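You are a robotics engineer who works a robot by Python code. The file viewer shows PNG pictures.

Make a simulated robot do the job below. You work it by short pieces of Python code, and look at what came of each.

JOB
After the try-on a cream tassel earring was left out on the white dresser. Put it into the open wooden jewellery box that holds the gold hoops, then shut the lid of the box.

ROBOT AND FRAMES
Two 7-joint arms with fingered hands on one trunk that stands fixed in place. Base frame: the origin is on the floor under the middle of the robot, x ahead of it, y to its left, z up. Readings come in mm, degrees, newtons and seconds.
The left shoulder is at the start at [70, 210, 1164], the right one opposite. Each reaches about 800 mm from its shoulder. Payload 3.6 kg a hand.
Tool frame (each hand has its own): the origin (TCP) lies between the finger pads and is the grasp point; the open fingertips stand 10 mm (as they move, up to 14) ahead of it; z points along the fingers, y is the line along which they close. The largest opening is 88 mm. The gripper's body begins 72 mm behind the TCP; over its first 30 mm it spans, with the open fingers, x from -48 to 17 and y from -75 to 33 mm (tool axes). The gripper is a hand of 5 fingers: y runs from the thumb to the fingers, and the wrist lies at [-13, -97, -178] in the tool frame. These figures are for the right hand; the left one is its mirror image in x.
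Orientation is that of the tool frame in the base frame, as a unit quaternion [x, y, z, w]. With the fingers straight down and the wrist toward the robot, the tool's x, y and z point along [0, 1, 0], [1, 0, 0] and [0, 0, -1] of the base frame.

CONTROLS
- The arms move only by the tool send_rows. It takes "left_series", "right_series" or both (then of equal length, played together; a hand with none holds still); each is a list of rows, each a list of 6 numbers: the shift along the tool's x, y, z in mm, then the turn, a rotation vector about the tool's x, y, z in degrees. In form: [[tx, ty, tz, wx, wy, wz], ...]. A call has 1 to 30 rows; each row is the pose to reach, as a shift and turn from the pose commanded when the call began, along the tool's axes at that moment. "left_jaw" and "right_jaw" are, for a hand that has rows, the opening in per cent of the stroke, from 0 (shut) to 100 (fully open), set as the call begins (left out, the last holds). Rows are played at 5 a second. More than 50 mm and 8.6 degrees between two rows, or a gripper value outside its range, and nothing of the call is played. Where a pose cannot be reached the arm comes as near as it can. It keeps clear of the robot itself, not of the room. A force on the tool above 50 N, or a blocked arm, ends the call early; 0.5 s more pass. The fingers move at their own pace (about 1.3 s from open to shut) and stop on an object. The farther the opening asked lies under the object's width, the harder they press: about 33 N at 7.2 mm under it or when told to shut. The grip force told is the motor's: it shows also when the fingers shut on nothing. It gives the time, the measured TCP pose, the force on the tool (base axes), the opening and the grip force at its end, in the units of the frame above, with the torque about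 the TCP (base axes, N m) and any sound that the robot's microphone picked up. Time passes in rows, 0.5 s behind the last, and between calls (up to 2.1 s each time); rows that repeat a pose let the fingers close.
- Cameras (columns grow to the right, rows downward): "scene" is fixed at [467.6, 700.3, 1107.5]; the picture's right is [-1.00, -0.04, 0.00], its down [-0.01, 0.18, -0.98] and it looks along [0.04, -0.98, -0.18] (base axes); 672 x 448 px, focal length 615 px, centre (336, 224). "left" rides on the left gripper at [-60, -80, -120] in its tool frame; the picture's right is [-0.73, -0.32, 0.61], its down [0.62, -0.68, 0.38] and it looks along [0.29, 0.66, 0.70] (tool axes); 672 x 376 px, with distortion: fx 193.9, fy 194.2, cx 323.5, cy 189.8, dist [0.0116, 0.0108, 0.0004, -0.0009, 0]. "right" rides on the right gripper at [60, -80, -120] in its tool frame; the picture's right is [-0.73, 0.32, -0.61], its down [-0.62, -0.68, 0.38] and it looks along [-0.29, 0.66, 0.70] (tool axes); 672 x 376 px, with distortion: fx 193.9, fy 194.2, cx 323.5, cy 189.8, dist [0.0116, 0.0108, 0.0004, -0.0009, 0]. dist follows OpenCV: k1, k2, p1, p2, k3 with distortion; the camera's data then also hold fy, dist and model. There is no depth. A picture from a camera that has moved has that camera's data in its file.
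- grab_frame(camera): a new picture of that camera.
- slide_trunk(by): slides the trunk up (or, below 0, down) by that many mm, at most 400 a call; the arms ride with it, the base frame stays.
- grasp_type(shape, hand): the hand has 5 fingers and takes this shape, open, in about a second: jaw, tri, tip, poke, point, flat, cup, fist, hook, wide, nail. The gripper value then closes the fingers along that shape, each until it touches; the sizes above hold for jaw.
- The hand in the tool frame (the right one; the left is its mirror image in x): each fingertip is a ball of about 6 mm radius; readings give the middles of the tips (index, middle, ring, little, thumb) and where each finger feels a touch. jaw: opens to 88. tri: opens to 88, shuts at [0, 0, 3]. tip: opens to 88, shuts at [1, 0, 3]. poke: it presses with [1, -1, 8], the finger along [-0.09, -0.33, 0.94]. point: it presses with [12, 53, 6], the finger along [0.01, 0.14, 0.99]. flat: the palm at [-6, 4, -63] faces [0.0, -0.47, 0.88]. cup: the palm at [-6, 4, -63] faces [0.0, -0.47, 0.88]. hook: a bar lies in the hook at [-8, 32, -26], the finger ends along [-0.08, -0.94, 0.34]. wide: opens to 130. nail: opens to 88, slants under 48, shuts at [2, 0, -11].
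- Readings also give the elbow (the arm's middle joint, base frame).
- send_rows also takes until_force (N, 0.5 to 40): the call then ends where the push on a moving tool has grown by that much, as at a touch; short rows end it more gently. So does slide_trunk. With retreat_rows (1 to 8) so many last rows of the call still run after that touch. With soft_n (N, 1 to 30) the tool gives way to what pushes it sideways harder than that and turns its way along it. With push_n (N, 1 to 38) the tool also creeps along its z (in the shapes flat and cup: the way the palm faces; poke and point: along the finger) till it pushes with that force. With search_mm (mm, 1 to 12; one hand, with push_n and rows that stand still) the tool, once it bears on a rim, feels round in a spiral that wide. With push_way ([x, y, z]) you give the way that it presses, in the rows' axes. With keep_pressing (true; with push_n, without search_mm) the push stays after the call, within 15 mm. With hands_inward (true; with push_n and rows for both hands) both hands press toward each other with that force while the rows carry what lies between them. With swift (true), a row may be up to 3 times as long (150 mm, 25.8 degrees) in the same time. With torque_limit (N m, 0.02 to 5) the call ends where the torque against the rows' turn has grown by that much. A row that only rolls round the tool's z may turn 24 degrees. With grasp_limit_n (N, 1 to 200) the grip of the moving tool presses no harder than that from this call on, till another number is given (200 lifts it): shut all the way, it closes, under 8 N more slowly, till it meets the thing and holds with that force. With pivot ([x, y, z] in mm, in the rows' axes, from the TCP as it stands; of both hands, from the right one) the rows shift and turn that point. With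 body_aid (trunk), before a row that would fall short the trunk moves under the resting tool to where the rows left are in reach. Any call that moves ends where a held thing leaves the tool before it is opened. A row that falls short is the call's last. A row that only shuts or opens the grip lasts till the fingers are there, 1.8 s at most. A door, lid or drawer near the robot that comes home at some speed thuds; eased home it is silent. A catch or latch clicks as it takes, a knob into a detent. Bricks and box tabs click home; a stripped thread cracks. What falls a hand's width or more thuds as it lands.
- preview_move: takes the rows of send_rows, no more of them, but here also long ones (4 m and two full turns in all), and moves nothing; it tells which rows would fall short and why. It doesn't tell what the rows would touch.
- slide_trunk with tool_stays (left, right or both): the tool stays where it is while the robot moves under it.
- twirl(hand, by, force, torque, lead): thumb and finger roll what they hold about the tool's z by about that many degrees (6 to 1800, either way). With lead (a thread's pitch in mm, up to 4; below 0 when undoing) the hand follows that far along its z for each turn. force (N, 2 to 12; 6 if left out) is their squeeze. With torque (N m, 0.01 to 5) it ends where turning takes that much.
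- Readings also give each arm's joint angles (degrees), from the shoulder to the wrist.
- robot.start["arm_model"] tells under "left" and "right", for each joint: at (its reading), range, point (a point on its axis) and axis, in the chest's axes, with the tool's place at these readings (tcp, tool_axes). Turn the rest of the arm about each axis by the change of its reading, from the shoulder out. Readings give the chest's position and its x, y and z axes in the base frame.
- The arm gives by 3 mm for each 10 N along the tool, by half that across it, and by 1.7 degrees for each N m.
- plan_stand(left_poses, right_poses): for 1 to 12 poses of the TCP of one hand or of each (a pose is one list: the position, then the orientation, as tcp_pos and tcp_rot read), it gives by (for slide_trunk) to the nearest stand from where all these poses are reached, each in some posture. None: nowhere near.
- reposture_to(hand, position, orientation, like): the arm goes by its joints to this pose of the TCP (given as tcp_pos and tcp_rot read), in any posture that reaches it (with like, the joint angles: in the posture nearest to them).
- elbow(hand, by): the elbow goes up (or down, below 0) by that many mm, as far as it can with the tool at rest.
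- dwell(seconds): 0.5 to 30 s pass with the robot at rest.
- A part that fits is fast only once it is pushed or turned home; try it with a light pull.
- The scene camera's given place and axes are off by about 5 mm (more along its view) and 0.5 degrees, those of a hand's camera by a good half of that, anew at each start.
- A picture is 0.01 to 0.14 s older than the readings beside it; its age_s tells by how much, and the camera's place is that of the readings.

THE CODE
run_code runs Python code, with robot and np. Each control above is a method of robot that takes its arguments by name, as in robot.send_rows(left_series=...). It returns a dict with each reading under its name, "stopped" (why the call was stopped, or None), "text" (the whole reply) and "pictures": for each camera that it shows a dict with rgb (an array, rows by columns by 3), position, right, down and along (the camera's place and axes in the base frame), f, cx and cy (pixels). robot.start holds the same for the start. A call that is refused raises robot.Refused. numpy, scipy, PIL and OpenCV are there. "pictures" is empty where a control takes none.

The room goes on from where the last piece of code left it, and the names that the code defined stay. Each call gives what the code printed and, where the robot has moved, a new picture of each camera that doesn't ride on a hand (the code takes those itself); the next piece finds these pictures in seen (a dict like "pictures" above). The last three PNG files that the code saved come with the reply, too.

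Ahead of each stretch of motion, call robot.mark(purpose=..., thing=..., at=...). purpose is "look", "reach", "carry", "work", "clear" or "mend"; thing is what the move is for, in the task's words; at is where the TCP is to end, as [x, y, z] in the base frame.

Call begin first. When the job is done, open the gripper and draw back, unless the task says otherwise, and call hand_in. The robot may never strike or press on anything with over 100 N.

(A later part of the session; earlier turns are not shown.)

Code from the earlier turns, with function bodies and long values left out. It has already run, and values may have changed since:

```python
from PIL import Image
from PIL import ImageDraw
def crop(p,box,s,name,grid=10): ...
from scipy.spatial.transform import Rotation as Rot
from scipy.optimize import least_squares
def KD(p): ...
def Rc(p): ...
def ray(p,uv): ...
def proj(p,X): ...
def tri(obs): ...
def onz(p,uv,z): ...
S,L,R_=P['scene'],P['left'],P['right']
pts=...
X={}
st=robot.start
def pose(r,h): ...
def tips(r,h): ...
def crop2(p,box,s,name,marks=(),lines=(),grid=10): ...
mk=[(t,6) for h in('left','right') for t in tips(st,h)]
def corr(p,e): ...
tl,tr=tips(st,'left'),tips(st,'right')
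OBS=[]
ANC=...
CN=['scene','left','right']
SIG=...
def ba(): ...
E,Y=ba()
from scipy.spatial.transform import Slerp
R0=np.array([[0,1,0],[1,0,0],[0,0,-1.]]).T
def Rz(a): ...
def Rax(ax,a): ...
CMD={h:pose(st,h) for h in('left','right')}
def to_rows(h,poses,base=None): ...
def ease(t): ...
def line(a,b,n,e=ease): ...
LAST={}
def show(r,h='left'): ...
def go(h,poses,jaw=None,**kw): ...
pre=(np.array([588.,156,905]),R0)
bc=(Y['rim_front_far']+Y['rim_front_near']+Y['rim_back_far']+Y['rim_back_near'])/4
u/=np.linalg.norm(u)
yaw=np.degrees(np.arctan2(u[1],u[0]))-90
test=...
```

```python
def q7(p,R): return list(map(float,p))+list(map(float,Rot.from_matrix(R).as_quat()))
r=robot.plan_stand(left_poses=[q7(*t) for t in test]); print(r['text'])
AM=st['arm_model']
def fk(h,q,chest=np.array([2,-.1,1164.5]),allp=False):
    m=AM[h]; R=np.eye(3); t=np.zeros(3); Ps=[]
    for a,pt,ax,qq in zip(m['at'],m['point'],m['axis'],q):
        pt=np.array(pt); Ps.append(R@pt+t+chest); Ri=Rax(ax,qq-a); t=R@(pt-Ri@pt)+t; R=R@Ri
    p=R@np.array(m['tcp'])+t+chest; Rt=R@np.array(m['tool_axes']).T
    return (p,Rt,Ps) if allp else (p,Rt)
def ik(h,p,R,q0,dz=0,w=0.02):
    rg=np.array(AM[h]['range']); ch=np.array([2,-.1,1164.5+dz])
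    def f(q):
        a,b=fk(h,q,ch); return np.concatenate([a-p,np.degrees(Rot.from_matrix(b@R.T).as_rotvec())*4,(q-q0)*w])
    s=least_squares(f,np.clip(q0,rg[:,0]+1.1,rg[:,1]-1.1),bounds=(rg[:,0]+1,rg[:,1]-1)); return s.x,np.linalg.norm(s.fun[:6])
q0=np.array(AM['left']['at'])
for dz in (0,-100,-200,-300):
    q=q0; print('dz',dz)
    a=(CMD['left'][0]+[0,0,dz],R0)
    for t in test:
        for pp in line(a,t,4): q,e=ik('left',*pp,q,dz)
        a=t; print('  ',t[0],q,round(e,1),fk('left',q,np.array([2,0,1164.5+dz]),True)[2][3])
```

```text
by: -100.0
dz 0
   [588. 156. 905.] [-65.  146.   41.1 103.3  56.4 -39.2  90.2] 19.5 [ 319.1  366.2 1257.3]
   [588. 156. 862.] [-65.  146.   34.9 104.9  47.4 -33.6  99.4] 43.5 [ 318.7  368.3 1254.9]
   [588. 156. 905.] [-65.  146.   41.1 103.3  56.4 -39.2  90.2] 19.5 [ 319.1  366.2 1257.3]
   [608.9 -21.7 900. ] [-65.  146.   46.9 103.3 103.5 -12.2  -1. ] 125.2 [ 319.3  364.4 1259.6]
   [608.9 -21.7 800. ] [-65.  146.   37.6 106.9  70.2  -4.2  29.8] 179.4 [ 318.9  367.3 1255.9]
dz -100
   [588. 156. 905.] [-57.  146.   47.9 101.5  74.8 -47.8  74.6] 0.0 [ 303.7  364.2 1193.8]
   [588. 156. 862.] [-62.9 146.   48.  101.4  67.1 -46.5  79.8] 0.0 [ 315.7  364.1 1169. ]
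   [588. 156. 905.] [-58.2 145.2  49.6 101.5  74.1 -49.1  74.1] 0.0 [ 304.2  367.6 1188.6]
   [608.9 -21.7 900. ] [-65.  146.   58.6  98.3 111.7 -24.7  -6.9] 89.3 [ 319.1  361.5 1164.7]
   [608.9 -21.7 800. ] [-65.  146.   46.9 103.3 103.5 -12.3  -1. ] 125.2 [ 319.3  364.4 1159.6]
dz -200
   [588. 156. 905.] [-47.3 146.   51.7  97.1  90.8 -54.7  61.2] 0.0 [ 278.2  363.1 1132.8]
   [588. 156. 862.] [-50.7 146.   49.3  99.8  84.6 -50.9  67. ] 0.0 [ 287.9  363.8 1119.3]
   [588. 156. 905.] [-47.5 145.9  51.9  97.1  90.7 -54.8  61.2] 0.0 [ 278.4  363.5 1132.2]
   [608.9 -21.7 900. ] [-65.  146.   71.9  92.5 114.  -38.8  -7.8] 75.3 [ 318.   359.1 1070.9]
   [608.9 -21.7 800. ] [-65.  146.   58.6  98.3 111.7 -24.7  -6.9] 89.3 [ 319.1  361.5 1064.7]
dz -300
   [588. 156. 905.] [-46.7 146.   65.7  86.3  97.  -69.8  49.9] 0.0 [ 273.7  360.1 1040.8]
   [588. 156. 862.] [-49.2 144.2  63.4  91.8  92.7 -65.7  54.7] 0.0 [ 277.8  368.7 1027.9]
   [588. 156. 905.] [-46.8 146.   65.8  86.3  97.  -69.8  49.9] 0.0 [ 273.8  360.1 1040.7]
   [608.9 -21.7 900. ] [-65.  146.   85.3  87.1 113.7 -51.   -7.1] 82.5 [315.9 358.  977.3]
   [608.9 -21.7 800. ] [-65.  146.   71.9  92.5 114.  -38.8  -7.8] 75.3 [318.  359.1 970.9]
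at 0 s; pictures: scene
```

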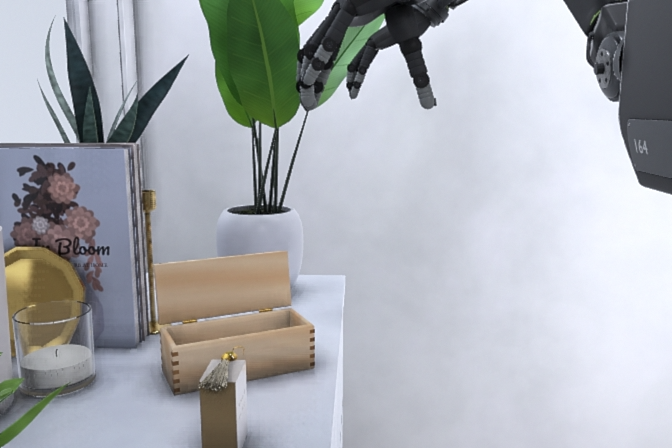

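```python
H=(Y['hinge_far']+Y['hinge_near'])/2; v=np.array([-u[1],u[0],0]); ez=np.array([0,0,1.])
RB=Rz(yaw)@R0
def tilt(a): return Rax(u,-a)@RB   # positive: fingers point toward the hinge side, wrist lower
print(H,u,v,tilt(30)[:,2])
keys={'pre':pre,'grasp':(np.array([588.,156,862]),R0),'over':(np.array([bc[0],bc[1],890]),RB),'place':(np.array([bc[0],bc[1],800]),RB),
'lid0':(H-12*v+62*ez,tilt(0)),'lid1':(H+45*v+45*ez,tilt(25)),'lid2':(H+78*v+2*ez,tilt(35))}
rg=np.array(AM['left']['range'])
rng=np.random.default_rng(0)
def ikm(p,R,q0,dz):
    ch=np.array([2,-.1,1164.5+dz]); mid=rg.mean(1); half=(rg[:,1]-rg[:,0])/2
    def f(q):
        a,b=fk('left',q,ch); return np.concatenate([a-p,np.degrees(Rot.from_matrix(b@R.T).as_rotvec())*4,((q-mid)/half)**3*0.5])
    s=least_squares(f,np.clip(q0,rg[:,0]+1.1,rg[:,1]-1.1),bounds=(rg[:,0]+1,rg[:,1]-1),max_nfev=80); return s.x,np.linalg.norm(s.fun[:6])
for dz in (0,-100):
  for seed in ([70,50,-60,80,60,-30,60],[70,50,-60,80,-100,30,-100]):
    q=np.array(seed,float); print('dz',dz)
    for k,t in keys.items():
        q,e=ikm(*t,q,dz); print('  ',k,q,round(e,1),fk('left',q,np.array([2,0,1164.5+dz]),True)[2][3])
```

```text
[627.  -55.  840.7] [0.9 0.5 0. ] [-0.5  0.9  0. ] [ 0.2 -0.4 -0.9]
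dz 0
   pre [  89.3   41.6 -104.    99.4   50.9  -59.9   72.4] 0.0 [ 317.8  393.2 1155.1]
   grasp [ 80.5  40.9 -99.8  96.6  44.5 -58.9  72.3] 0.0 [ 316.3  389.7 1119. ]
   over [ 76.1  16.8 -84.7  66.4  86.9 -49.9 -16. ] 0.0 [ 363.7  271.4 1095.1]
   place [ 64.1  11.9 -78.3  55.8  81.  -46.2 -25.6] 0.0 [ 347.8  245.9 1036.6]
   lid0 [ 77.8   5.3 -83.1  50.5  89.9 -51.6 -21.6] 0.0 [ 371.8  210.4 1103.6]
   lid1 [ 53.7  25.1 -61.1  78.   84.  -35.8 -32.1] 0.0 [ 311.2  317.4 1005.7]
   lid2 [ 37.8  25.5 -47.1  77.5  97.6 -33.4 -59.1] 0.0 [261.  323.6 951.1]
dz 0
   pre [  94.1   40.5 -110.5   99.4 -127.4   56.8 -104.7] 0.0 [ 320.9  389.  1172.9]
   grasp [  86.9   39.6 -108.6   96.6 -133.5   55.1 -103.3] 0.0 [ 322.7  385.1 1142. ]
   over [  95.3   16.4 -117.9   78.6  -90.    27.1 -171. ] 33.4 [ 371.2  272.7 1179.8]
   place [  88.7   10.5 -127.6   70.2  -90.    15.6 -171. ] 33.8 [ 375.2  243.7 1140.6]
   lid0 [  93.2    9.3 -113.6   69.6  -90.    30.4 -171. ] 41.8 [ 377.   234.1 1170.9]
   lid1 [  93.8   21.9 -128.2   78.  -134.   -11.6 -128.6] 0.0 [ 363.4  303.9 1166.8]
   lid2 [  75.9   31.8 -112.5   77.5 -137.7  -17.1 -143.7] 0.0 [ 333.8  349.4 1087.4]
dz -100
   pre [ 107.7   41.4 -110.4  101.4   66.8  -61.8   68.7] 0.0 [ 309.2  392.9 1130.9]
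   grasp [ 100.2   41.8 -108.1  101.4   59.8  -61.    70.9] 0.0 [ 314.6  394.3 1099.9]
   over [ 89.9  18.4 -89.3  69.9  97.2 -54.3 -12.5] 0.0 [ 370.1  279.6 1064.9]
   place [ 77.5  17.1 -85.2  67.1  87.8 -50.3 -15.4] 0.0 [ 364.9  273.1 1002. ]
   lid0 [ 90.5   6.9 -87.6  53.8  99.6 -56.7 -17.7] 0.0 [ 377.8  218.5 1069.2]
   lid1 [ 67.2  29.4 -66.4  85.3  85.5 -39.3 -18.3] 0.0 [332.9 337.9 967.2]
   lid2 [ 50.6  33.9 -55.8  89.6  92.2 -31.5 -36. ] 0.0 [287.5 361.8 907.7]
dz -100
   pre [ 110.3   40.6 -113.9  101.4 -112.    59.8 -110.4] 0.0 [ 308.5  389.9 1140.7]
   grasp [ 103.5   40.8 -112.7  101.3 -118.8   58.5 -107.5] 0.0 [ 315.   390.8 1112.6]
   over [  98.9   20.9 -103.7   82.8  -90.    42.4 -171. ] 37.7 [ 363.9  293.6 1104.2]
   place [  95.9   17.  -116.6   79.3  -90.    28.5 -171. ] 33.7 [ 370.5  275.4 1083.1]
   lid0 [  97.9   12.7 -101.2   73.2  -90.    43.9 -171. ] 45.3 [ 373.1  250.5 1101.5]
   lid1 [ 102.2   29.  -119.1   91.5  -90.     4.4 -171. ] 20.5 [ 346.9  337.2 1110.7]
   lid2 [  92.    36.  -117.5   89.6 -134.8  -11.7 -136.5] 0.0 [ 333.4  370.  1060.7]
at 0 s; pictures: none, as the robot has not moved
```

```python
for tgt in ([588,156,925.],[570,156,960.]):
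    q1,e=ikm(np.array(tgt),R0,np.array([89.3,41.6,-104,99.4,50.9,-59.9,72.4]),0); print(tgt,q1,e)
    for t in np.linspace(0,1,11):
        p,R,Ps=fk('left',q0+(q1-q0)*t,allp=True); print('  ',round(t,1),p,np.round(R[:,2],2).tolist(),'elbow',Ps[3],'wrist',Ps[5])
Sc,Lc,Rcam=corr(S,E['scene']),corr(L,E['left']),corr(R_,E['right'])
print('tray',onz(Rcam,(120,35),785),onz(Rcam,(150,20),790),onz(Lc,(338,208),790),onz(Lc,(325,243),790))
print('candle',onz(Lc,(384,130),790),'pot',onz(Lc,(350,148),782),'stick',onz(Lc,(458,87),785),'bigpot',onz(Lc,(590,48),785))
print('edge',onz(Lc,(672,116),782),onz(Lc,(392,276),782),onz(Rcam,(0,107),782))
print('leaf',tri([(Rcam,np.array([381,148.])),(Sc,np.array([275,126.]))]))
```

```text
[588, 156, 925.0] [  93.2   41.8 -105.6  100.3   54.   -60.3   72.1] 0.0007066677433717775
   0.0 [ 453.3  157.8 1111.8] [0.0, -0.0, -1.0] elbow [ 187.1  388.7 1387. ] wrist [ 355.8  170.4 1289.3]
   0.1 [ 476.8  256.6 1139.3] [0.11, -0.06, -0.99] elbow [ 136.2  433.3 1366.8] wrist [ 361.   256.  1305.9]
   0.2 [ 478.8  341.  1139.9] [0.18, -0.13, -0.97] elbow [  96.8  470.1 1328.4] wrist [ 354.6  334.3 1300.2]
   0.3 [ 475.2  397.6 1112.8] [0.22, -0.22, -0.95] elbow [  75.1  497.  1277.7] wrist [ 348.9  393.9 1271.6]
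   0.4 [ 478.1  418.6 1067.1] [0.22, -0.32, -0.92] elbow [  74.2  513.  1222.7] wrist [ 353.8  426.6 1227.3]
   0.5 [ 492.   403.6 1016.6] [0.19, -0.41, -0.89] elbow [  94.3  517.5 1172. ] wrist [ 373.1  428.6 1179. ]
   0.6 [513.6 359.3 973.2] [0.12, -0.47, -0.88] elbow [ 131.7  510.7 1133.4] wrist [ 403.2  401.4 1138.2]
   0.7 [536. 298. 943.] [0.04, -0.46, -0.89] elbow [ 180.3  493.3 1112.8] wrist [ 436.2  351.3 1111.5]
   0.8 [554.5 234.9 926. ] [-0.03, -0.39, -0.92] elbow [ 232.5  466.9 1112.9] wrist [ 463.9  288.3 1099.5]
   0.9 [570.  184.2 919.8] [-0.05, -0.23, -0.97] elbow [ 280.4  433.2 1133.4] wrist [ 481.8  223.7 1098.2]
   1.0 [588. 156. 925.] [-0.0, -0.0, -1.0] elbow [ 317.3  393.9 1171.2] wrist [ 491.1  168.6 1102.8]
[570, 156, 960.0] [ 101.3   43.5 -109.5  106.    58.4  -61.8   74. ] 0.0007842496126940137
   0.0 [ 453.3  157.8 1111.8] [0.0, -0.0, -1.0] elbow [ 187.1  388.7 1387. ] wrist [ 355.8  170.4 1289.3]
   0.1 [ 473.2  256.1 1139.9] [0.11, -0.06, -0.99] elbow [ 133.6  432.8 1368.2] wrist [ 357.8  255.1 1306.8]
   0.2 [ 472.4  337.4 1141.6] [0.18, -0.14, -0.97] elbow [  92.2  469.3 1330.4] wrist [ 348.9  331.4 1302.4]
   0.3 [ 467.6  389.1 1116.7] [0.22, -0.24, -0.95] elbow [  69.7  496.3 1279.8] wrist [ 341.7  388.3 1275.9]
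   0.4 [ 470.7  404.8 1075.2] [0.22, -0.34, -0.91] elbow [  69.4  512.5 1225.3] wrist [ 346.3  418.  1234.9]
   0.5 [ 485.   385.4 1030.8] [0.19, -0.44, -0.88] elbow [  90.9  517.6 1176.2] wrist [ 365.5  417.6 1191.6]
   0.6 [505.9 338.6 994.6] [0.12, -0.49, -0.86] elbow [ 129.9  511.7 1140.9] wrist [ 395.1  389.  1157. ]
   0.7 [526.2 277.6 971. ] [0.03, -0.49, -0.87] elbow [ 179.5  495.6 1125.1] wrist [ 426.5  339.  1136.7]
   0.8 [541.7 218.  958.4] [-0.04, -0.4, -0.91] elbow [ 231.1  470.8 1131.3] wrist [ 451.4  278.  1129.9]
   0.9 [554.1 174.1 954.2] [-0.05, -0.24, -0.97] elbow [ 276.5  438.9 1158.5] wrist [ 466.1  217.6 1131.8]
   1.0 [570. 156. 960.] [-0.0, -0.0, -1.0] elbow [ 308.4  401.6 1202.7] wrist [ 473.1  168.6 1137.8]
tray [733.6 261.8 785. ] [830.6 283.5 790. ] [696.3 267.7 790. ] [629.2 350.  790. ]
candle [814.7  27.  790. ] pot [863.9 137.5 782. ] stick [ 762.5 -161.2  785. ] bigpot [ 634.9 -293.6  785. ]
edge [ 481.2 -220.5  782. ] [473.8 229.  782. ] [481.3 179.3 782. ]
leaf (array([ 604.4, -268.4, 1093.5]), [[-10.0, 11.4], [-7.9, -12.7]])
at 0 s; pictures: none, as the robot has not moved
```

```python
robot.mark(purpose='reach',thing='cream tassel earring',at=[588,156,863])
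tgt=np.array([584,156,945.])
q1,e=ikm(tgt,R0,np.array([89.3,41.6,-104,99.4,50.9,-59.9,72.4]),0); print(q1)
r=robot.grasp_type(shape='tip',hand='left'); print(r['text'])
try:
    r=robot.reposture_to(hand='left',position=list(map(float,tgt)),orientation=list(map(float,Rot.from_matrix(R0).as_quat())),like=list(map(float,q1)))
    print(r['text']); CMD['left']=(tgt,R0); LAST['r']=r
except robot.Refused as ex: print('refused',ex)
```

```text
[  97.3   42.2 -107.4  102.1   56.8  -60.9   72.2]
time_s: 0.9
left_tcp_pos: [456.1, 157.7, 1110.2]
left_tcp_rot: [0.706, 0.708, -0.001, -0.001]
left_ft_force: [0.7, 0.6, 0.8]
left_torque: [0.0, -0.03, -0.02]
left_opening: 87.8
left_finger_force: 0.0
left_shape: tip
left_fingertips: [[-1.1, 49.2, 1.7], [7.7, -3.1, -36.2], [20.8, -6.6, -41.8], [30.2, -7.3, -46.7], [0.6, -50.3, 0.8]]
left_joint angles: [-22.7, 141.2, 38.6, 127.9, 91.2, -51.8, 78.1]
left_elbow: [187.6, 390.4, 1388.8]
right_tcp_pos: [423.4, -212.6, 1124.6]
right_tcp_rot: [0.707, 0.707, 0.0, -0.001]
right_ft_force: [-0.2, 0.5, 0.0]
right_torque: [0.01, 0.02, -0.02]
right_opening: 87.9
right_finger_force: 0.0
right_shape: jaw
right_fingertips: [[4.4, 49.1, 1.2], [-9.0, 49.5, 2.8], [-23.2, 50.3, 0.3], [-35.5, 48.0, -16.2], [0.2, -50.0, 1.4]]
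right_joint angles: [-7.2, 132.7, 25.8, 133.5, -84.2, 51.3, -112.9]
right_elbow: [124.8, -430.0, 1376.2]
trunk travel left (down, up): [-700.0, 240.0]
chest position: [1.9, -0.1, 1164.5]
chest axes: [[1.0, 0.0001, -0.0018], [-0.0001, 1.0, 0.0002], [0.0018, -0.0002, 1.0]]
time_s: 5.0
left_tcp_pos: [583.8, 155.1, 944.4]
left_tcp_rot: [0.706, 0.708, -0.001, 0.001]
left_ft_force: [0.0, 0.1, 0.3]
left_torque: [0.0, -0.01, -0.01]
left_opening: 87.7
left_finger_force: 0.1
left_shape: tip
left_fingertips: [[-0.5, 48.4, 2.2], [7.6, -3.2, -39.5], [20.6, -5.5, -46.2], [31.2, -7.0, -50.8], [0.6, -50.3, 0.8]]
left_joint angles: [93.5, 43.3, -102.0, 102.8, 55.1, -63.9, 70.8]
left_elbow: [313.6, 399.0, 1172.2]
right_tcp_pos: [423.4, -212.3, 1123.9]
right_tcp_rot: [0.707, 0.707, 0.0, -0.001]
right_ft_force: [0.2, 0.4, 0.1]
right_torque: [-0.04, 0.03, -0.03]
right_opening: 87.9
right_finger_force: 0.0
right_shape: jaw
right_fingertips: [[4.4, 49.1, 1.2], [-9.0, 49.5, 2.8], [-23.2, 50.3, 0.3], [-35.5, 48.0, -16.2], [0.2, -50.0, 1.4]]
right_joint angles: [-7.1, 132.8, 25.7, 133.7, -84.3, 51.2, -112.6]
right_elbow: [124.8, -430.0, 1376.2]
trunk travel left (down, up): [-700.0, 240.0]
chest position: [3.1, -0.3, 1164.3]
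chest axes: [[1.0, 0.0, -0.0025], [0.0, 1.0, 0.0001], [0.0025, -0.0001, 1.0]]
at 5 s; pictures: scene
```

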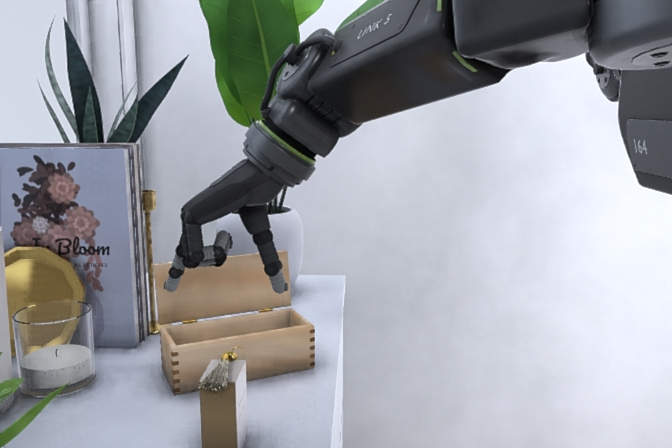

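```python
def grab(c):
    r=robot.grab_frame(camera=c); return r['pictures'][c]
r1=LAST['r']; L1=grab('left'); S1=grab('scene'); R1=grab('right')
L1c=corr(L1,E['left']); S1c=corr(S1,E['scene'])
mk=[(t,6) for t in tips(r1,'left')]+[(Y[k],0) for k in Y]
crop2(L1c,(0,0,672,376),2,'a.png',mk,grid=50)
crop2(S1c,(150,170,310,400),5,'b.png',mk)
crop2(L1c,(290,160,430,310),7,'c.png',mk)
```

```text
at 5 s; pictures: a.png, b.png, c.png
```

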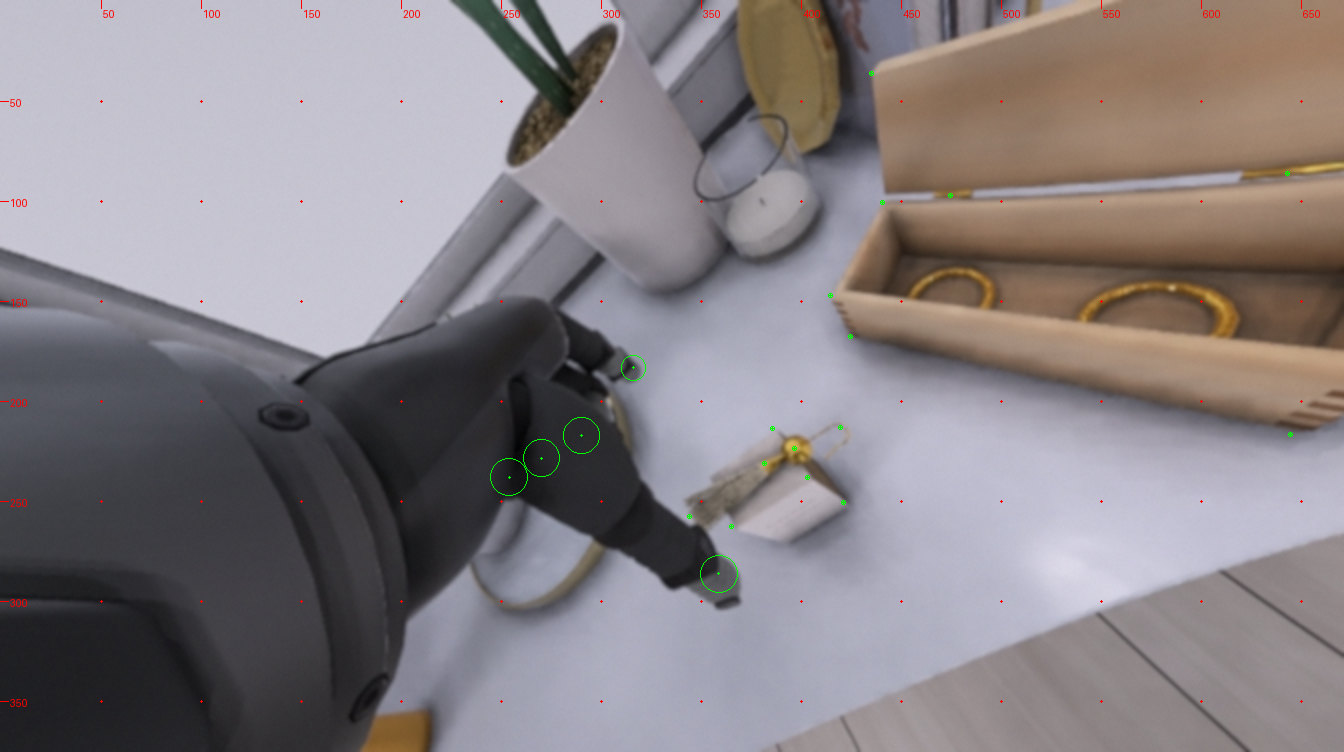

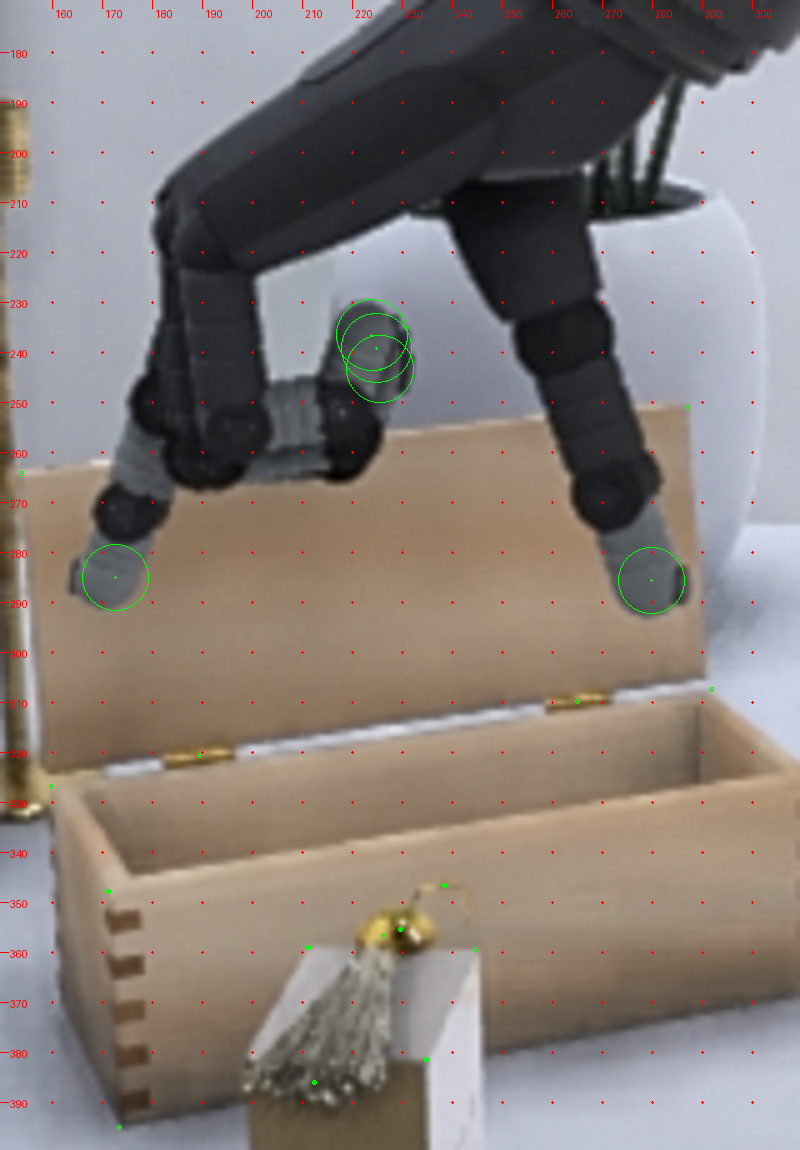

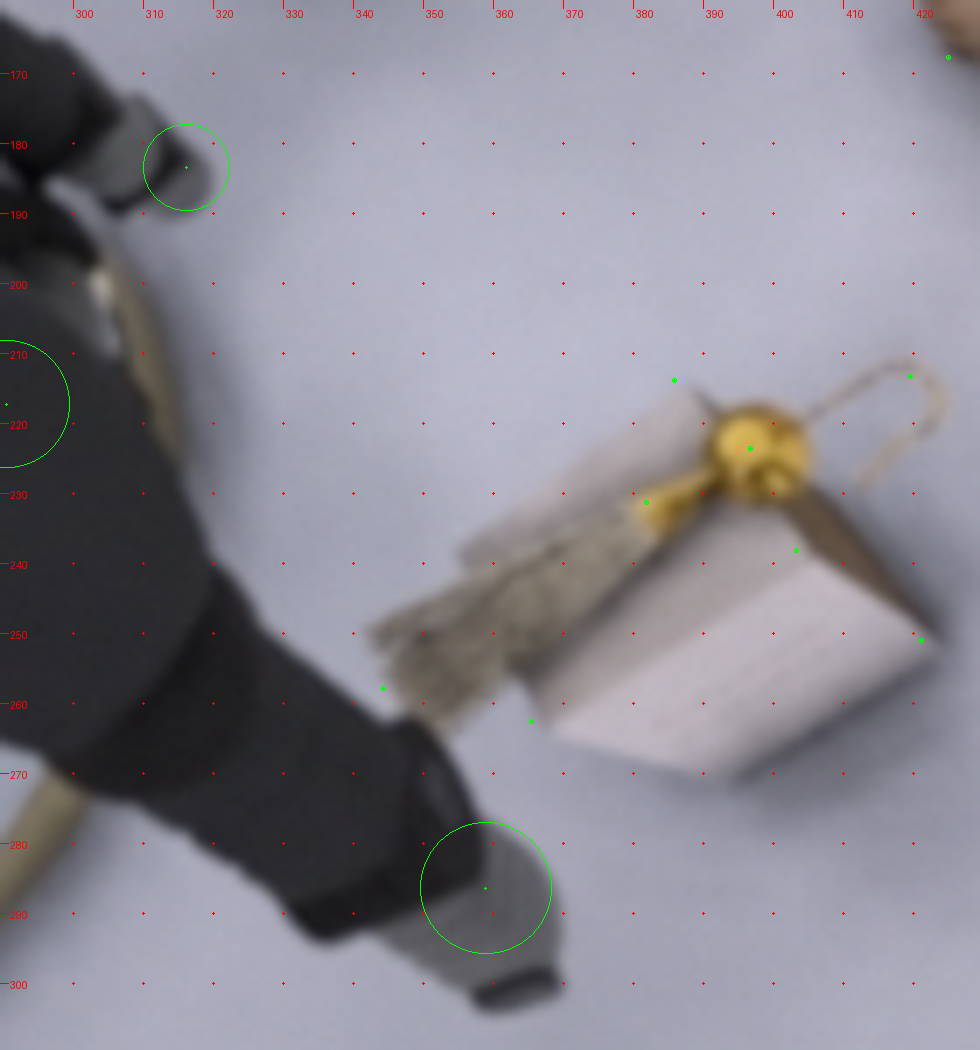

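```python
crop(L1,(400,20,540,180),7,'a.png')
crop(L1,(530,70,672,225),7,'b.png')
crop2(corr(R1,E['right']),(20,0,160,120),8,'c.png',[(t,6) for t in tips(r1,'left')])
```

```text
at 5 s; pictures: a.png, b.png, c.png
```

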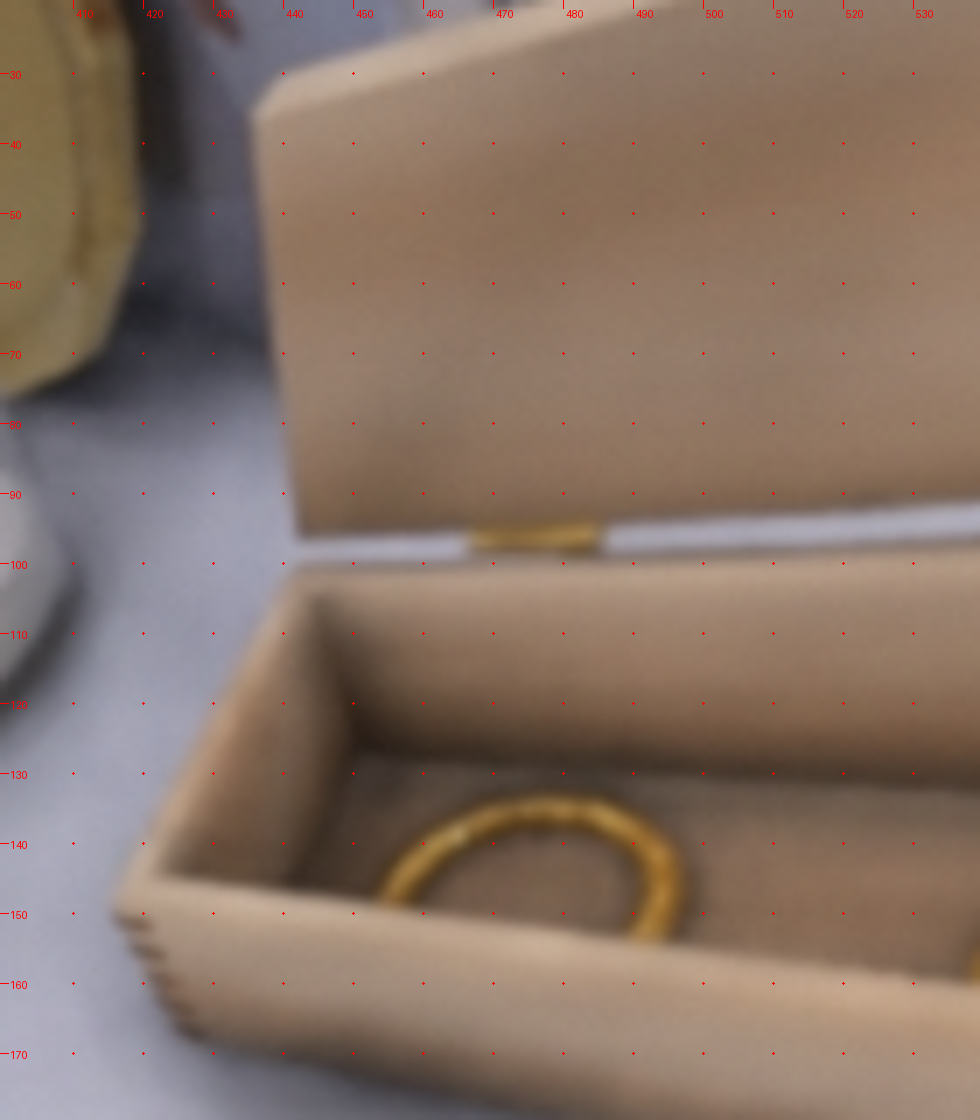

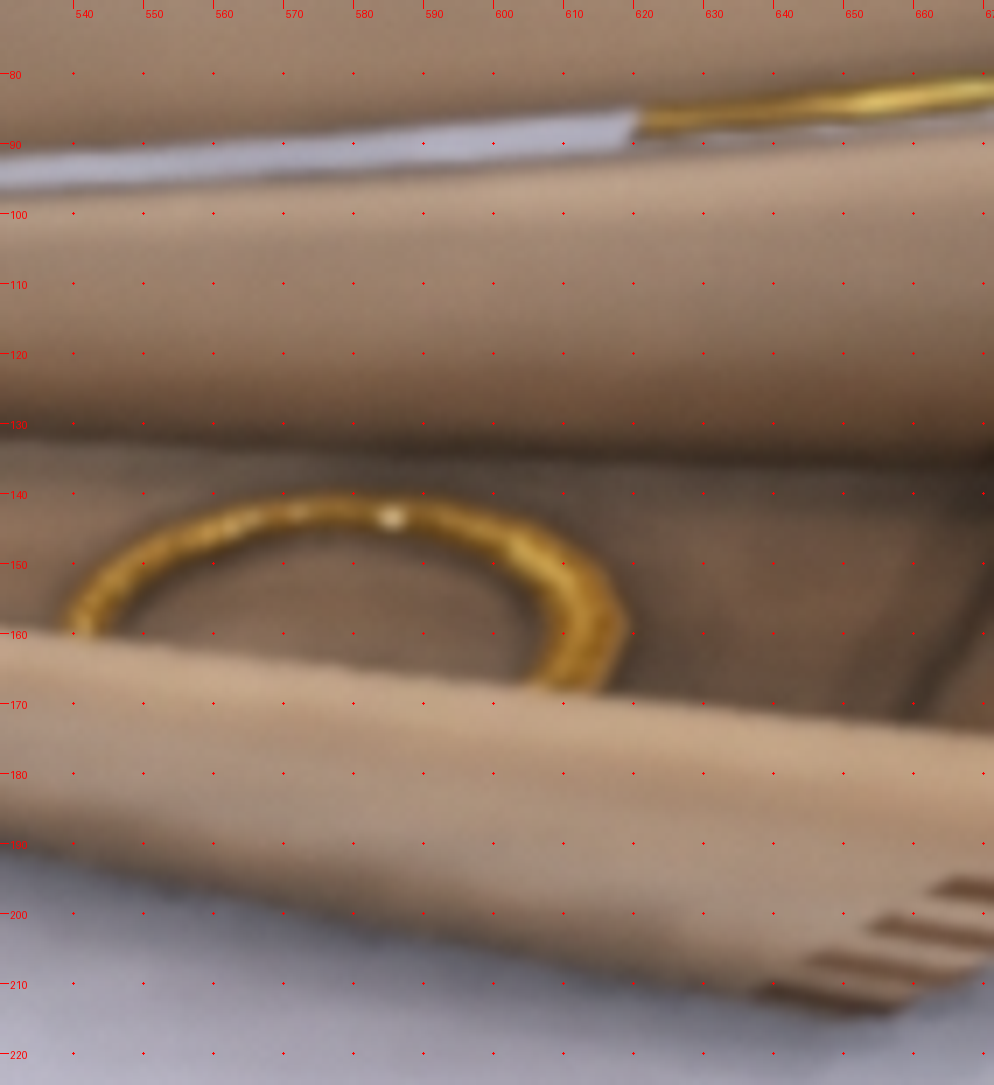

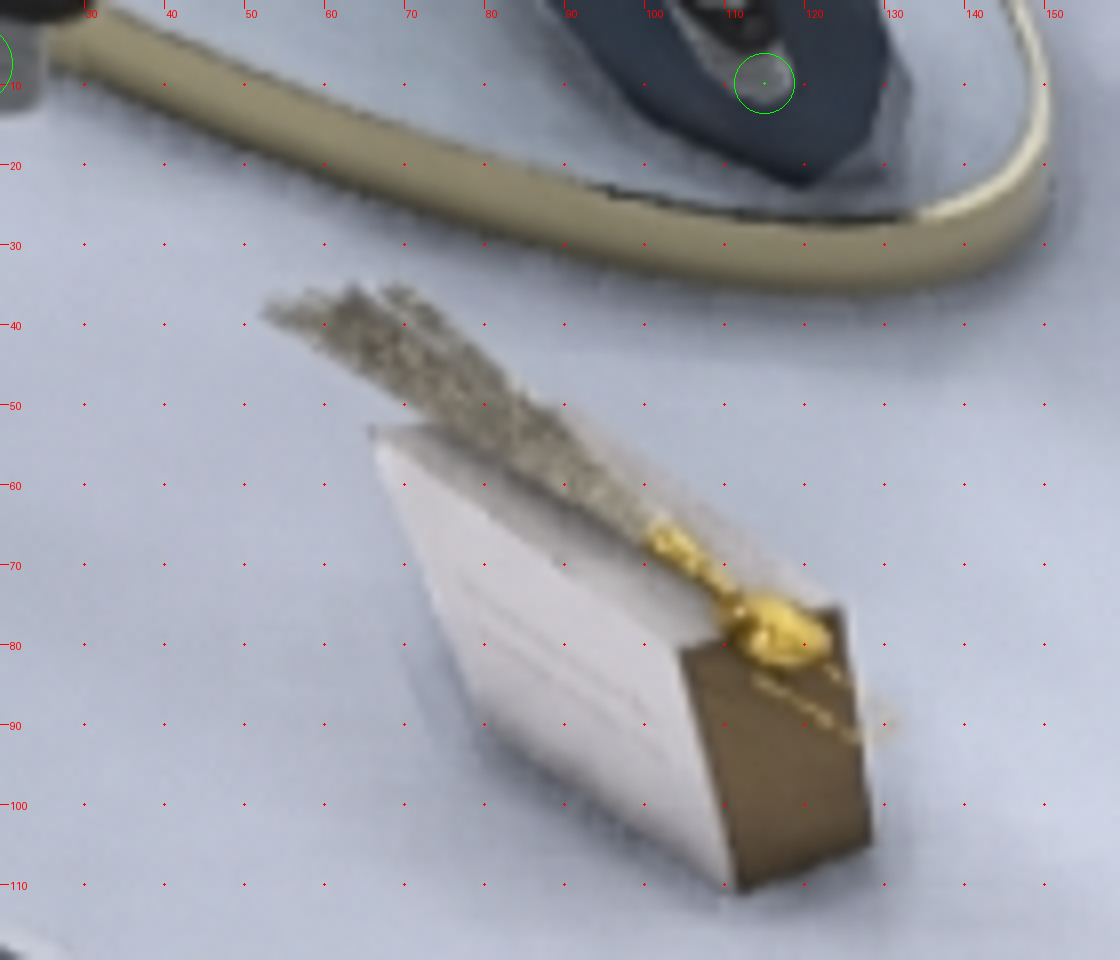

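```python
def add(cn,p,d,s=0.8):
    for k,uv in d.items(): OBS.append((cn,p,k,np.array(uv,float),s))
add('left',L1,{'bead':(398,224),'card_top_farR':(387.5,214),'card_top_nearR':(405,239),'card_top_nearL':(368,264.5),'card_top_farL':(354.5,238.5),'card_bot_nearR':(424,252),
 'rim_front_far':(415.7,148.5),'rim_back_far':(441.5,101),'lid_top_far_in':(435.5,37),'hinge_far':(476,96.3),'bot_front_far':(427,168.5),'bot_front_near':(657,215),
 'in_front_far':(422,145),'in_back_far':(444.5,104.5),'floor_back_far':(450,127),'lid_top_far_out':(440,30)})
add('left',L1,{'cap':(384.5,232.5),'hooktop':(421.5,213.5),'tassel_end':(347,258)},2)
add('scene',S,{'card_top_farL':(199,381),'in_front_far':(175.5,344.7),'in_back_far':(165.5,327.5),'in_front_near':(306.5,323.5),'in_back_near':(289.3,310.3)})
add('right',R_,{'in_front_far':(194.7,106.5),'in_back_far':(224.3,118.5),'floor_back_far':(219,130.5),'in_front_near':(175.5,167.5),'in_back_near':(212,176),'lid_top_far_out':(248,100)})
add('left',L,{'in_front_near':(492.5,169.5),'in_back_near':(508.5,139.5)})
t1=tips(r1,'left')
ANC+=[('scene',S1,t1[0],np.array([171.3,284.7]),0.7),('scene',S1,t1[4],np.array([279.5,285.7]),0.7),('right',R1,t1[0],np.array([114.3,9.0]),0.8),('left',L1,t1[0],np.array([314.5,185.]),1.2)]
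E,Y=ba()
```

```text
scene [2.49, 3.59, 10.07, -0.25, 0.51, -0.61]
left [-1.9, 1.64, -1.26, -0.05, 0.19, -0.03]
right [-0.23, -1.76, -0.2, 0.02, 0.11, 0.07]
bead [587.4 122.2 861.7] [0.7 0.8 0.8] [[-0.7, -0.3], [0.4, 0.1], [-0.4, 0.2], [0.3, 0.3]]
bot_front_far [667.2  49.3 781.4] [1.1 1.3 1.4] [[0.2, 0.1], [0.3, 0.3], [-0.5, -0.5]]
bot_front_near [514.3 -32.1 783.9] [0.8 1.1 1.6] [[0.2, -1.2], [1.7, -0.3], [0.5, 0.7], [-0.8, 0.9]]
cap [586.5 138.6 867.3] [1.5 1.5 1.8] [[1.5, 0.5], [-1.1, -0.2], [1.1, -0.3], [-0.6, -0.1]]
card_bot_nearR [571.4 125.8 783.6] [1.2 1.2 3. ] [[0.6, 0.2], [-0.0, -0.1], [-0.3, -0.2]]
card_top_farL [604.2 174.5 858.4] [0.8 1.1 1. ] [[0.0, 0.0], [-0.0, -0.0]]
card_top_farR [604.7 125.9 858.9] [0.7 0.8 0.8] [[-0.0, -0.1], [0.3, -0.1], [-0.0, 0.4]]
card_top_nearL [571.4 174.4 858.9] [0.7 0.8 0.8] [[0.1, -0.1], [0.5, 1.1], [0.0, 0.3], [-0.7, -0.4]]
card_top_nearR [571.9 125.6 859.3] [0.7 0.8 0.8] [[-0.7, -0.2], [1.5, 0.9], [-0.1, -0.3], [0.1, 0.1]]
floor_back_far [691.9 -10.4 791.9] [2.4 1.3 3.3] [[0.2, 0.3], [0.4, -0.4]]
hinge_far [669.8 -32.4 840.9] [1.1 1.  1.3] [[-0.4, -0.3], [-0.2, -0.2], [-0.3, 0.4], [0.3, 0.3]]
hinge_near [582.2 -79.9 840.9] [1.1 1.1 1.3] [[-0.1, 0.0], [0.1, -0.1], [-0.1, -0.0]]
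hooktop [583.3  97.6 861. ] [1.4 1.5 2. ] [[0.2, 0.0], [-0.5, -0.4], [0.2, 0.1], [0.1, 0.3]]
in_back_far [692.8 -10.7 838.9] [1.2 1.1 1.3] [[0.0, -0.1], [0.1, 0.1], [0.1, -0.2]]
in_back_near [551.2 -86.7 838.6] [1.1 1.2 1.4] [[-0.3, -0.0], [-0.5, 0.3], [0.1, -0.2]]
in_front_far [665.   42.4 838.6] [1.  1.  1.2] [[0.1, -0.3], [0.1, 0.2], [-0.0, -0.4]]
in_front_near [523.5 -34.6 839.5] [1.  1.1 1.3] [[0.2, 0.1], [-0.1, -0.1], [-0.1, -0.3]]
lid_top_far_in [709.6 -26.9 913.1] [1.1 1.  1.1] [[0.1, 0.5], [-0.8, 0.2], [-0.2, -0.1], [0.2, -0.6]]
lid_top_far_out [712.2 -33.5 913.6] [2.2 1.3 1.7] [[-0.2, -0.2], [-0.4, 0.6]]
lid_top_near_in [ 556.2 -109.4  913.5] [1.  1.  1.2] [[0.1, 0.2], [0.0, -0.2], [-0.1, -0.2]]
rim_back_far [700.6 -13.  838.9] [1.1 1.  1.2] [[0.3, 0.3], [-0.5, 0.1], [0.3, -0.4], [0.2, -0.3]]
rim_back_near [548.6 -95.6 839.6] [1.1 1.2 1.4] [[-0.3, -0.1], [-0.1, -0.6], [-0.8, 0.7]]
rim_front_far [667.8  49.9 837.9] [1.  0.9 1.1] [[0.7, 0.5], [-0.9, -0.0], [0.4, -0.3], [-0.0, -0.6]]
rim_front_near [514.4 -32.1 839.1] [0.9 1.  1.2] [[-0.1, -0.2], [-0.1, 0.7], [0.3, 0.1]]
tassel_end [587.6 193.4 863.2] [1.3 1.6 1.6] [[0.3, -0.3], [-0.5, 0.9], [1.2, 0.5], [-1.0, 0.9]]
[[1.4, 0.0], [0.2, 0.1], [0.3, 0.0], [0.2, -0.8], [-0.4, -0.4], [0.1, 0.1], [-0.4, 0.2], [0.1, -0.5], [0.8, -0.5]]
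at 5 s; pictures: none, as the robot has not moved
```

```python
robot.mark(purpose='reach',thing='cream tassel earring',at=[587.5,153,868])
r2=go('left',line(CMD['left'],(np.array([587.5,153.5,880]),R0),7),jaw=30)
L2=grab('left'); S2=grab('scene'); R2=grab('right')
mk=[(t,6) for t in tips(r2,'left')[[0,4]]]+[(Y[k],0) for k in Y]
print(tips(r2,'left'))
crop2(corr(S2,E['scene']),(165,250,285,400),7,'a.png',mk)
crop2(corr(L2,E['left']),(270,160,430,300),7,'b.png',mk)
crop2(corr(R2,E['right']),(20,0,160,120),8,'c.png',mk)
```

```text
time_s: 7.0
left_tcp_pos: [587.2, 154.3, 880.9]
left_tcp_rot: [0.706, 0.708, -0.001, 0.001]
left_ft_force: [0.0, 0.5, -1.2]
left_torque: [-0.01, -0.03, -0.01]
left_opening: 24.5
left_finger_force: 0.0
left_shape: tip
left_fingertips: [[-0.3, 19.4, 3.4], [6.9, -2.5, -39.9], [20.6, -5.5, -46.2], [30.7, -6.9, -51.9], [0.1, -19.0, 1.9]]
left_joint angles: [88.2, 41.0, -106.0, 99.3, 48.2, -58.3, 75.3]
left_elbow: [320.6, 391.9, 1145.6]
right_tcp_pos: [423.4, -212.3, 1124.0]
right_tcp_rot: [0.707, 0.707, 0.0, -0.001]
right_ft_force: [0.7, -1.0, 0.4]
right_torque: [0.03, -0.03, -0.04]
right_opening: 87.9
right_finger_force: 0.1
right_shape: jaw
right_fingertips: [[4.4, 49.1, 1.2], [-9.0, 49.5, 2.8], [-23.2, 50.3, 0.3], [-35.5, 48.0, -16.2], [0.2, -50.0, 1.4]]
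right_joint angles: [-6.9, 132.8, 25.9, 133.5, -83.7, 51.5, -113.1]
right_elbow: [121.2, -428.1, 1373.9]
left joints allow a turn about the tool's z of: [40.0, -90.0]
trunk travel left (down, up): [-700.0, 240.0]
chest position: [2.7, -1.3, 1161.4]
chest axes: [[1.0, 0.0, -0.0025], [0.0, 1.0, 0.0002], [0.0025, -0.0002, 1.0]]
[[606.6 154.  877.5]
 [584.7 161.3 920.8]
 [581.6 175.  927. ]
 [580.2 185.1 932.7]
 [568.2 154.3 879. ]]
at 7 s; pictures: scene, a.png, b.png, c.png
```

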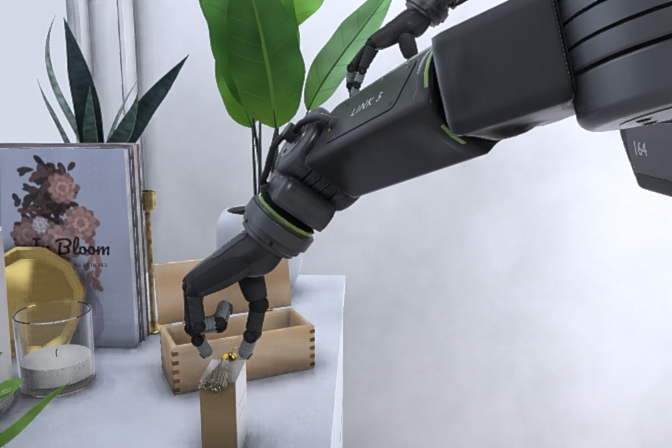

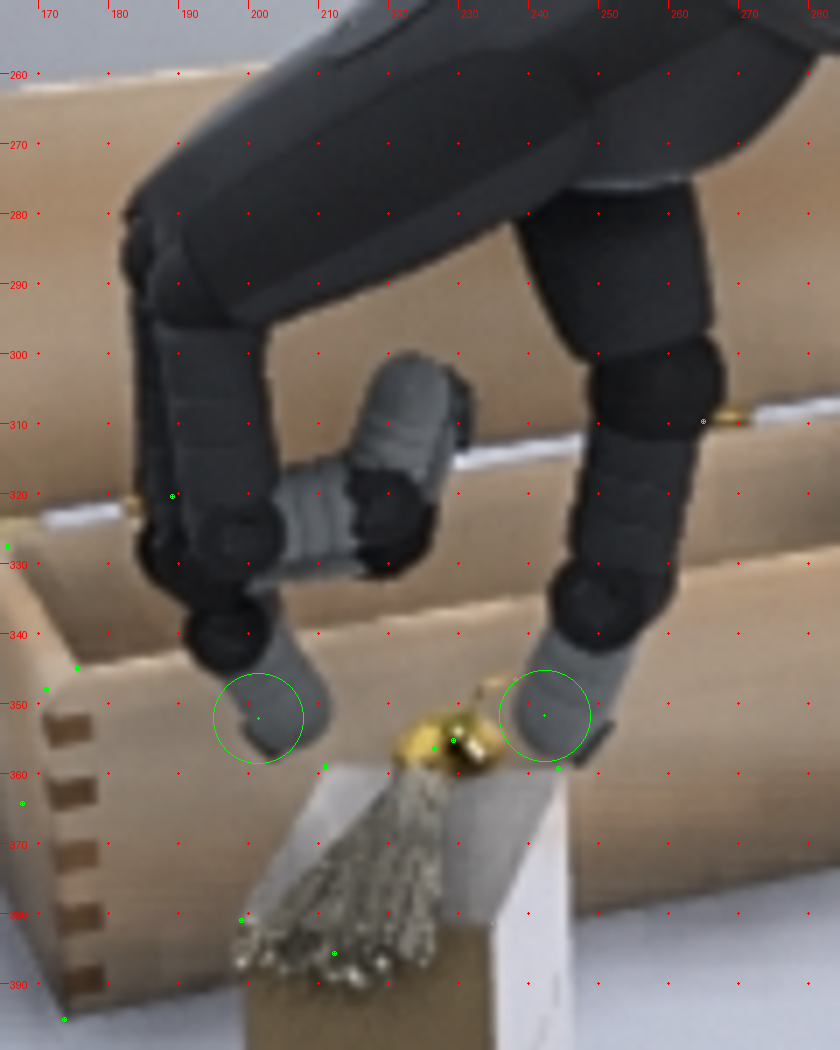

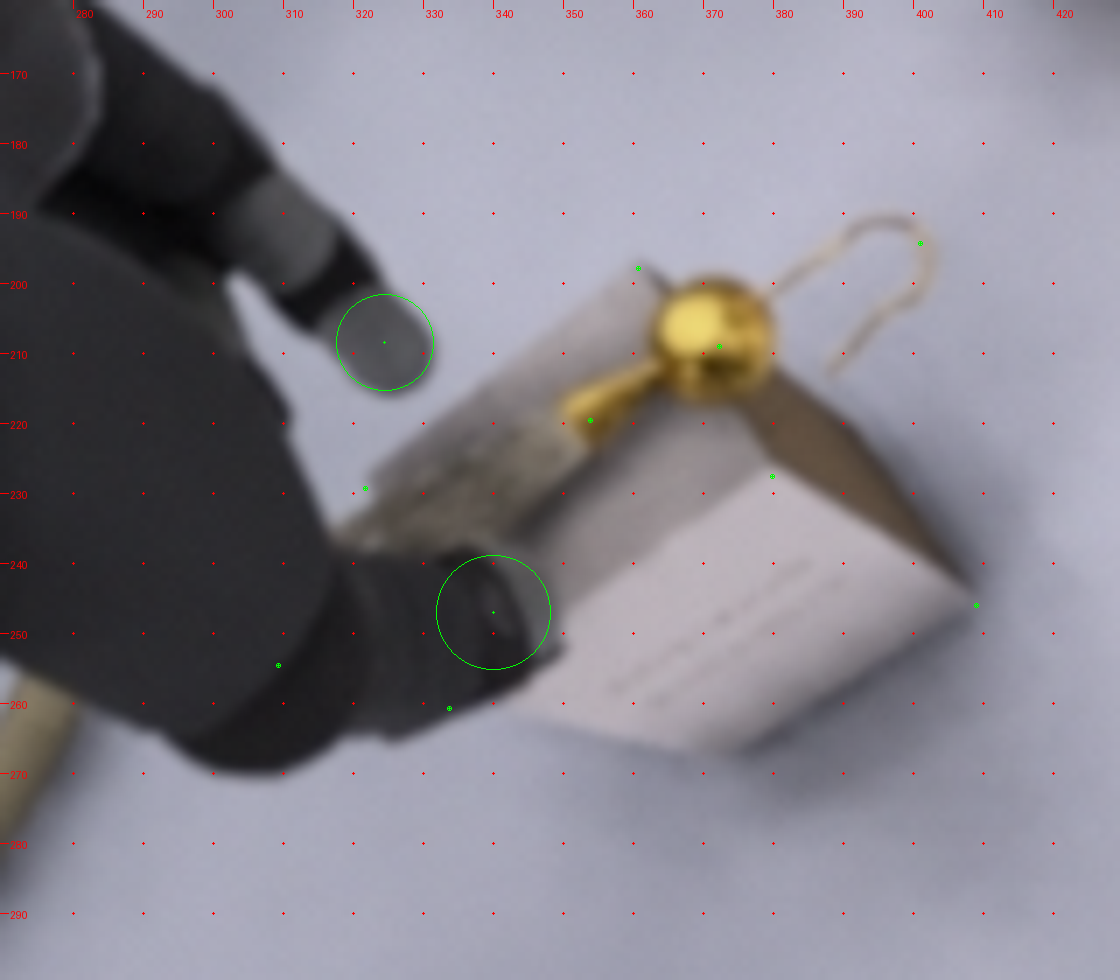

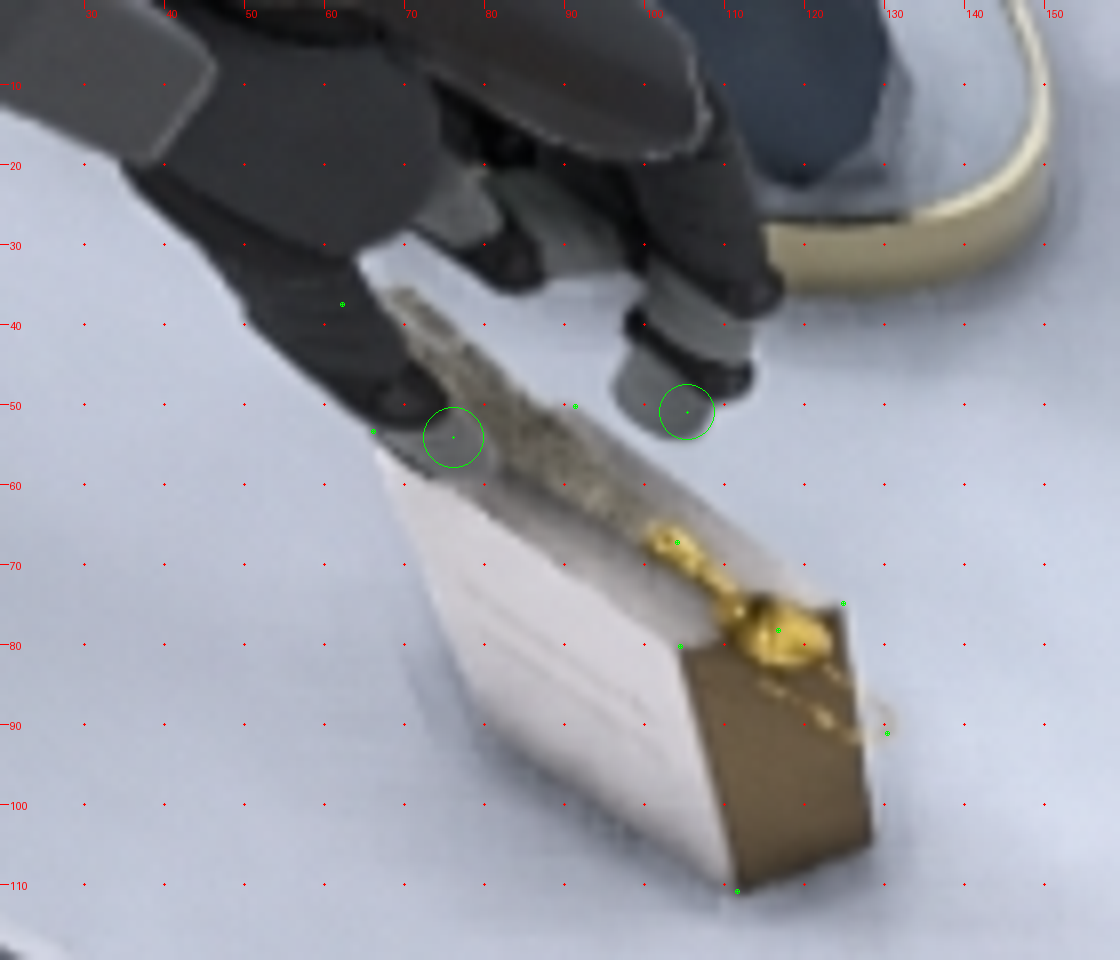

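```python
Sc=corr(S2,E['scene'])
for row,(a,b) in {364:(218,228),368:(214,227.5),372:(210,227)}.items(): print(onz(Sc,(a,row),863),onz(Sc,(b,row),863))
r3=go('left',line(CMD['left'],(np.array([589.2,152.5,868.4]),R0),4),jaw=25,until_force=3)
L3=grab('left'); S3=grab('scene')
mk=[(t,6) for t in tips(r3,'left')[[0,4]]]+[(Y[k],0) for k in Y]
print(tips(r3,'left'))
crop2(corr(S3,E['scene']),(180,320,270,400),11,'a.png',mk)
crop2(corr(L3,E['left']),(270,160,430,300),7,'b.png',mk)
```

```text
[593.  146.8 863. ] [583.6 146.3 863. ]
[594.7 156.1 863. ] [582.2 155.3 863. ]
[596.3 165.1 863. ] [580.8 164.1 863. ]
time_s: 8.2
left_tcp_pos: [589.3, 152.4, 869.7]
left_tcp_rot: [0.706, 0.708, -0.001, 0.001]
left_ft_force: [0.0, 0.2, -0.5]
left_torque: [-0.01, 0.03, -0.01]
left_opening: 21.3
left_finger_force: 0.1
left_shape: tip
left_fingertips: [[-0.2, 17.4, 4.7], [6.9, -2.5, -39.9], [20.6, -5.5, -46.2], [30.7, -6.9, -51.9], [0.6, -17.8, 2.1]]
left_joint angles: [86.8, 40.1, -106.1, 97.6, 47.1, -57.3, 75.6]
left_elbow: [324.4, 386.5, 1141.0]
right_tcp_pos: [423.4, -212.3, 1123.9]
right_tcp_rot: [0.707, 0.707, 0.0, -0.001]
right_ft_force: [0.3, 0.5, -0.2]
right_torque: [0.0, -0.01, 0.0]
right_opening: 87.9
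right_finger_force: 0.1
right_shape: jaw
right_fingertips: [[4.4, 49.1, 1.2], [-9.0, 49.5, 2.8], [-23.2, 50.3, 0.3], [-35.5, 48.0, -16.2], [0.2, -50.0, 1.4]]
right_joint angles: [-6.9, 132.8, 25.9, 133.5, -83.7, 51.5, -113.1]
right_elbow: [121.2, -428.1, 1373.9]
left joints allow a turn about the tool's z of: [40.0, -90.0]
trunk travel left (down, up): [-700.0, 240.0]
chest position: [2.7, -1.3, 1161.4]
chest axes: [[1.0, 0.0, -0.0025], [0.0, 1.0, 0.0002], [0.0025, -0.0002, 1.0]]
[[606.7 152.2 865. ]
 [586.8 159.4 909.6]
 [583.7 173.1 915.8]
 [582.3 183.2 921.5]
 [571.5 152.9 867.6]]
at 8 s; pictures: scene, a.png, b.png
```

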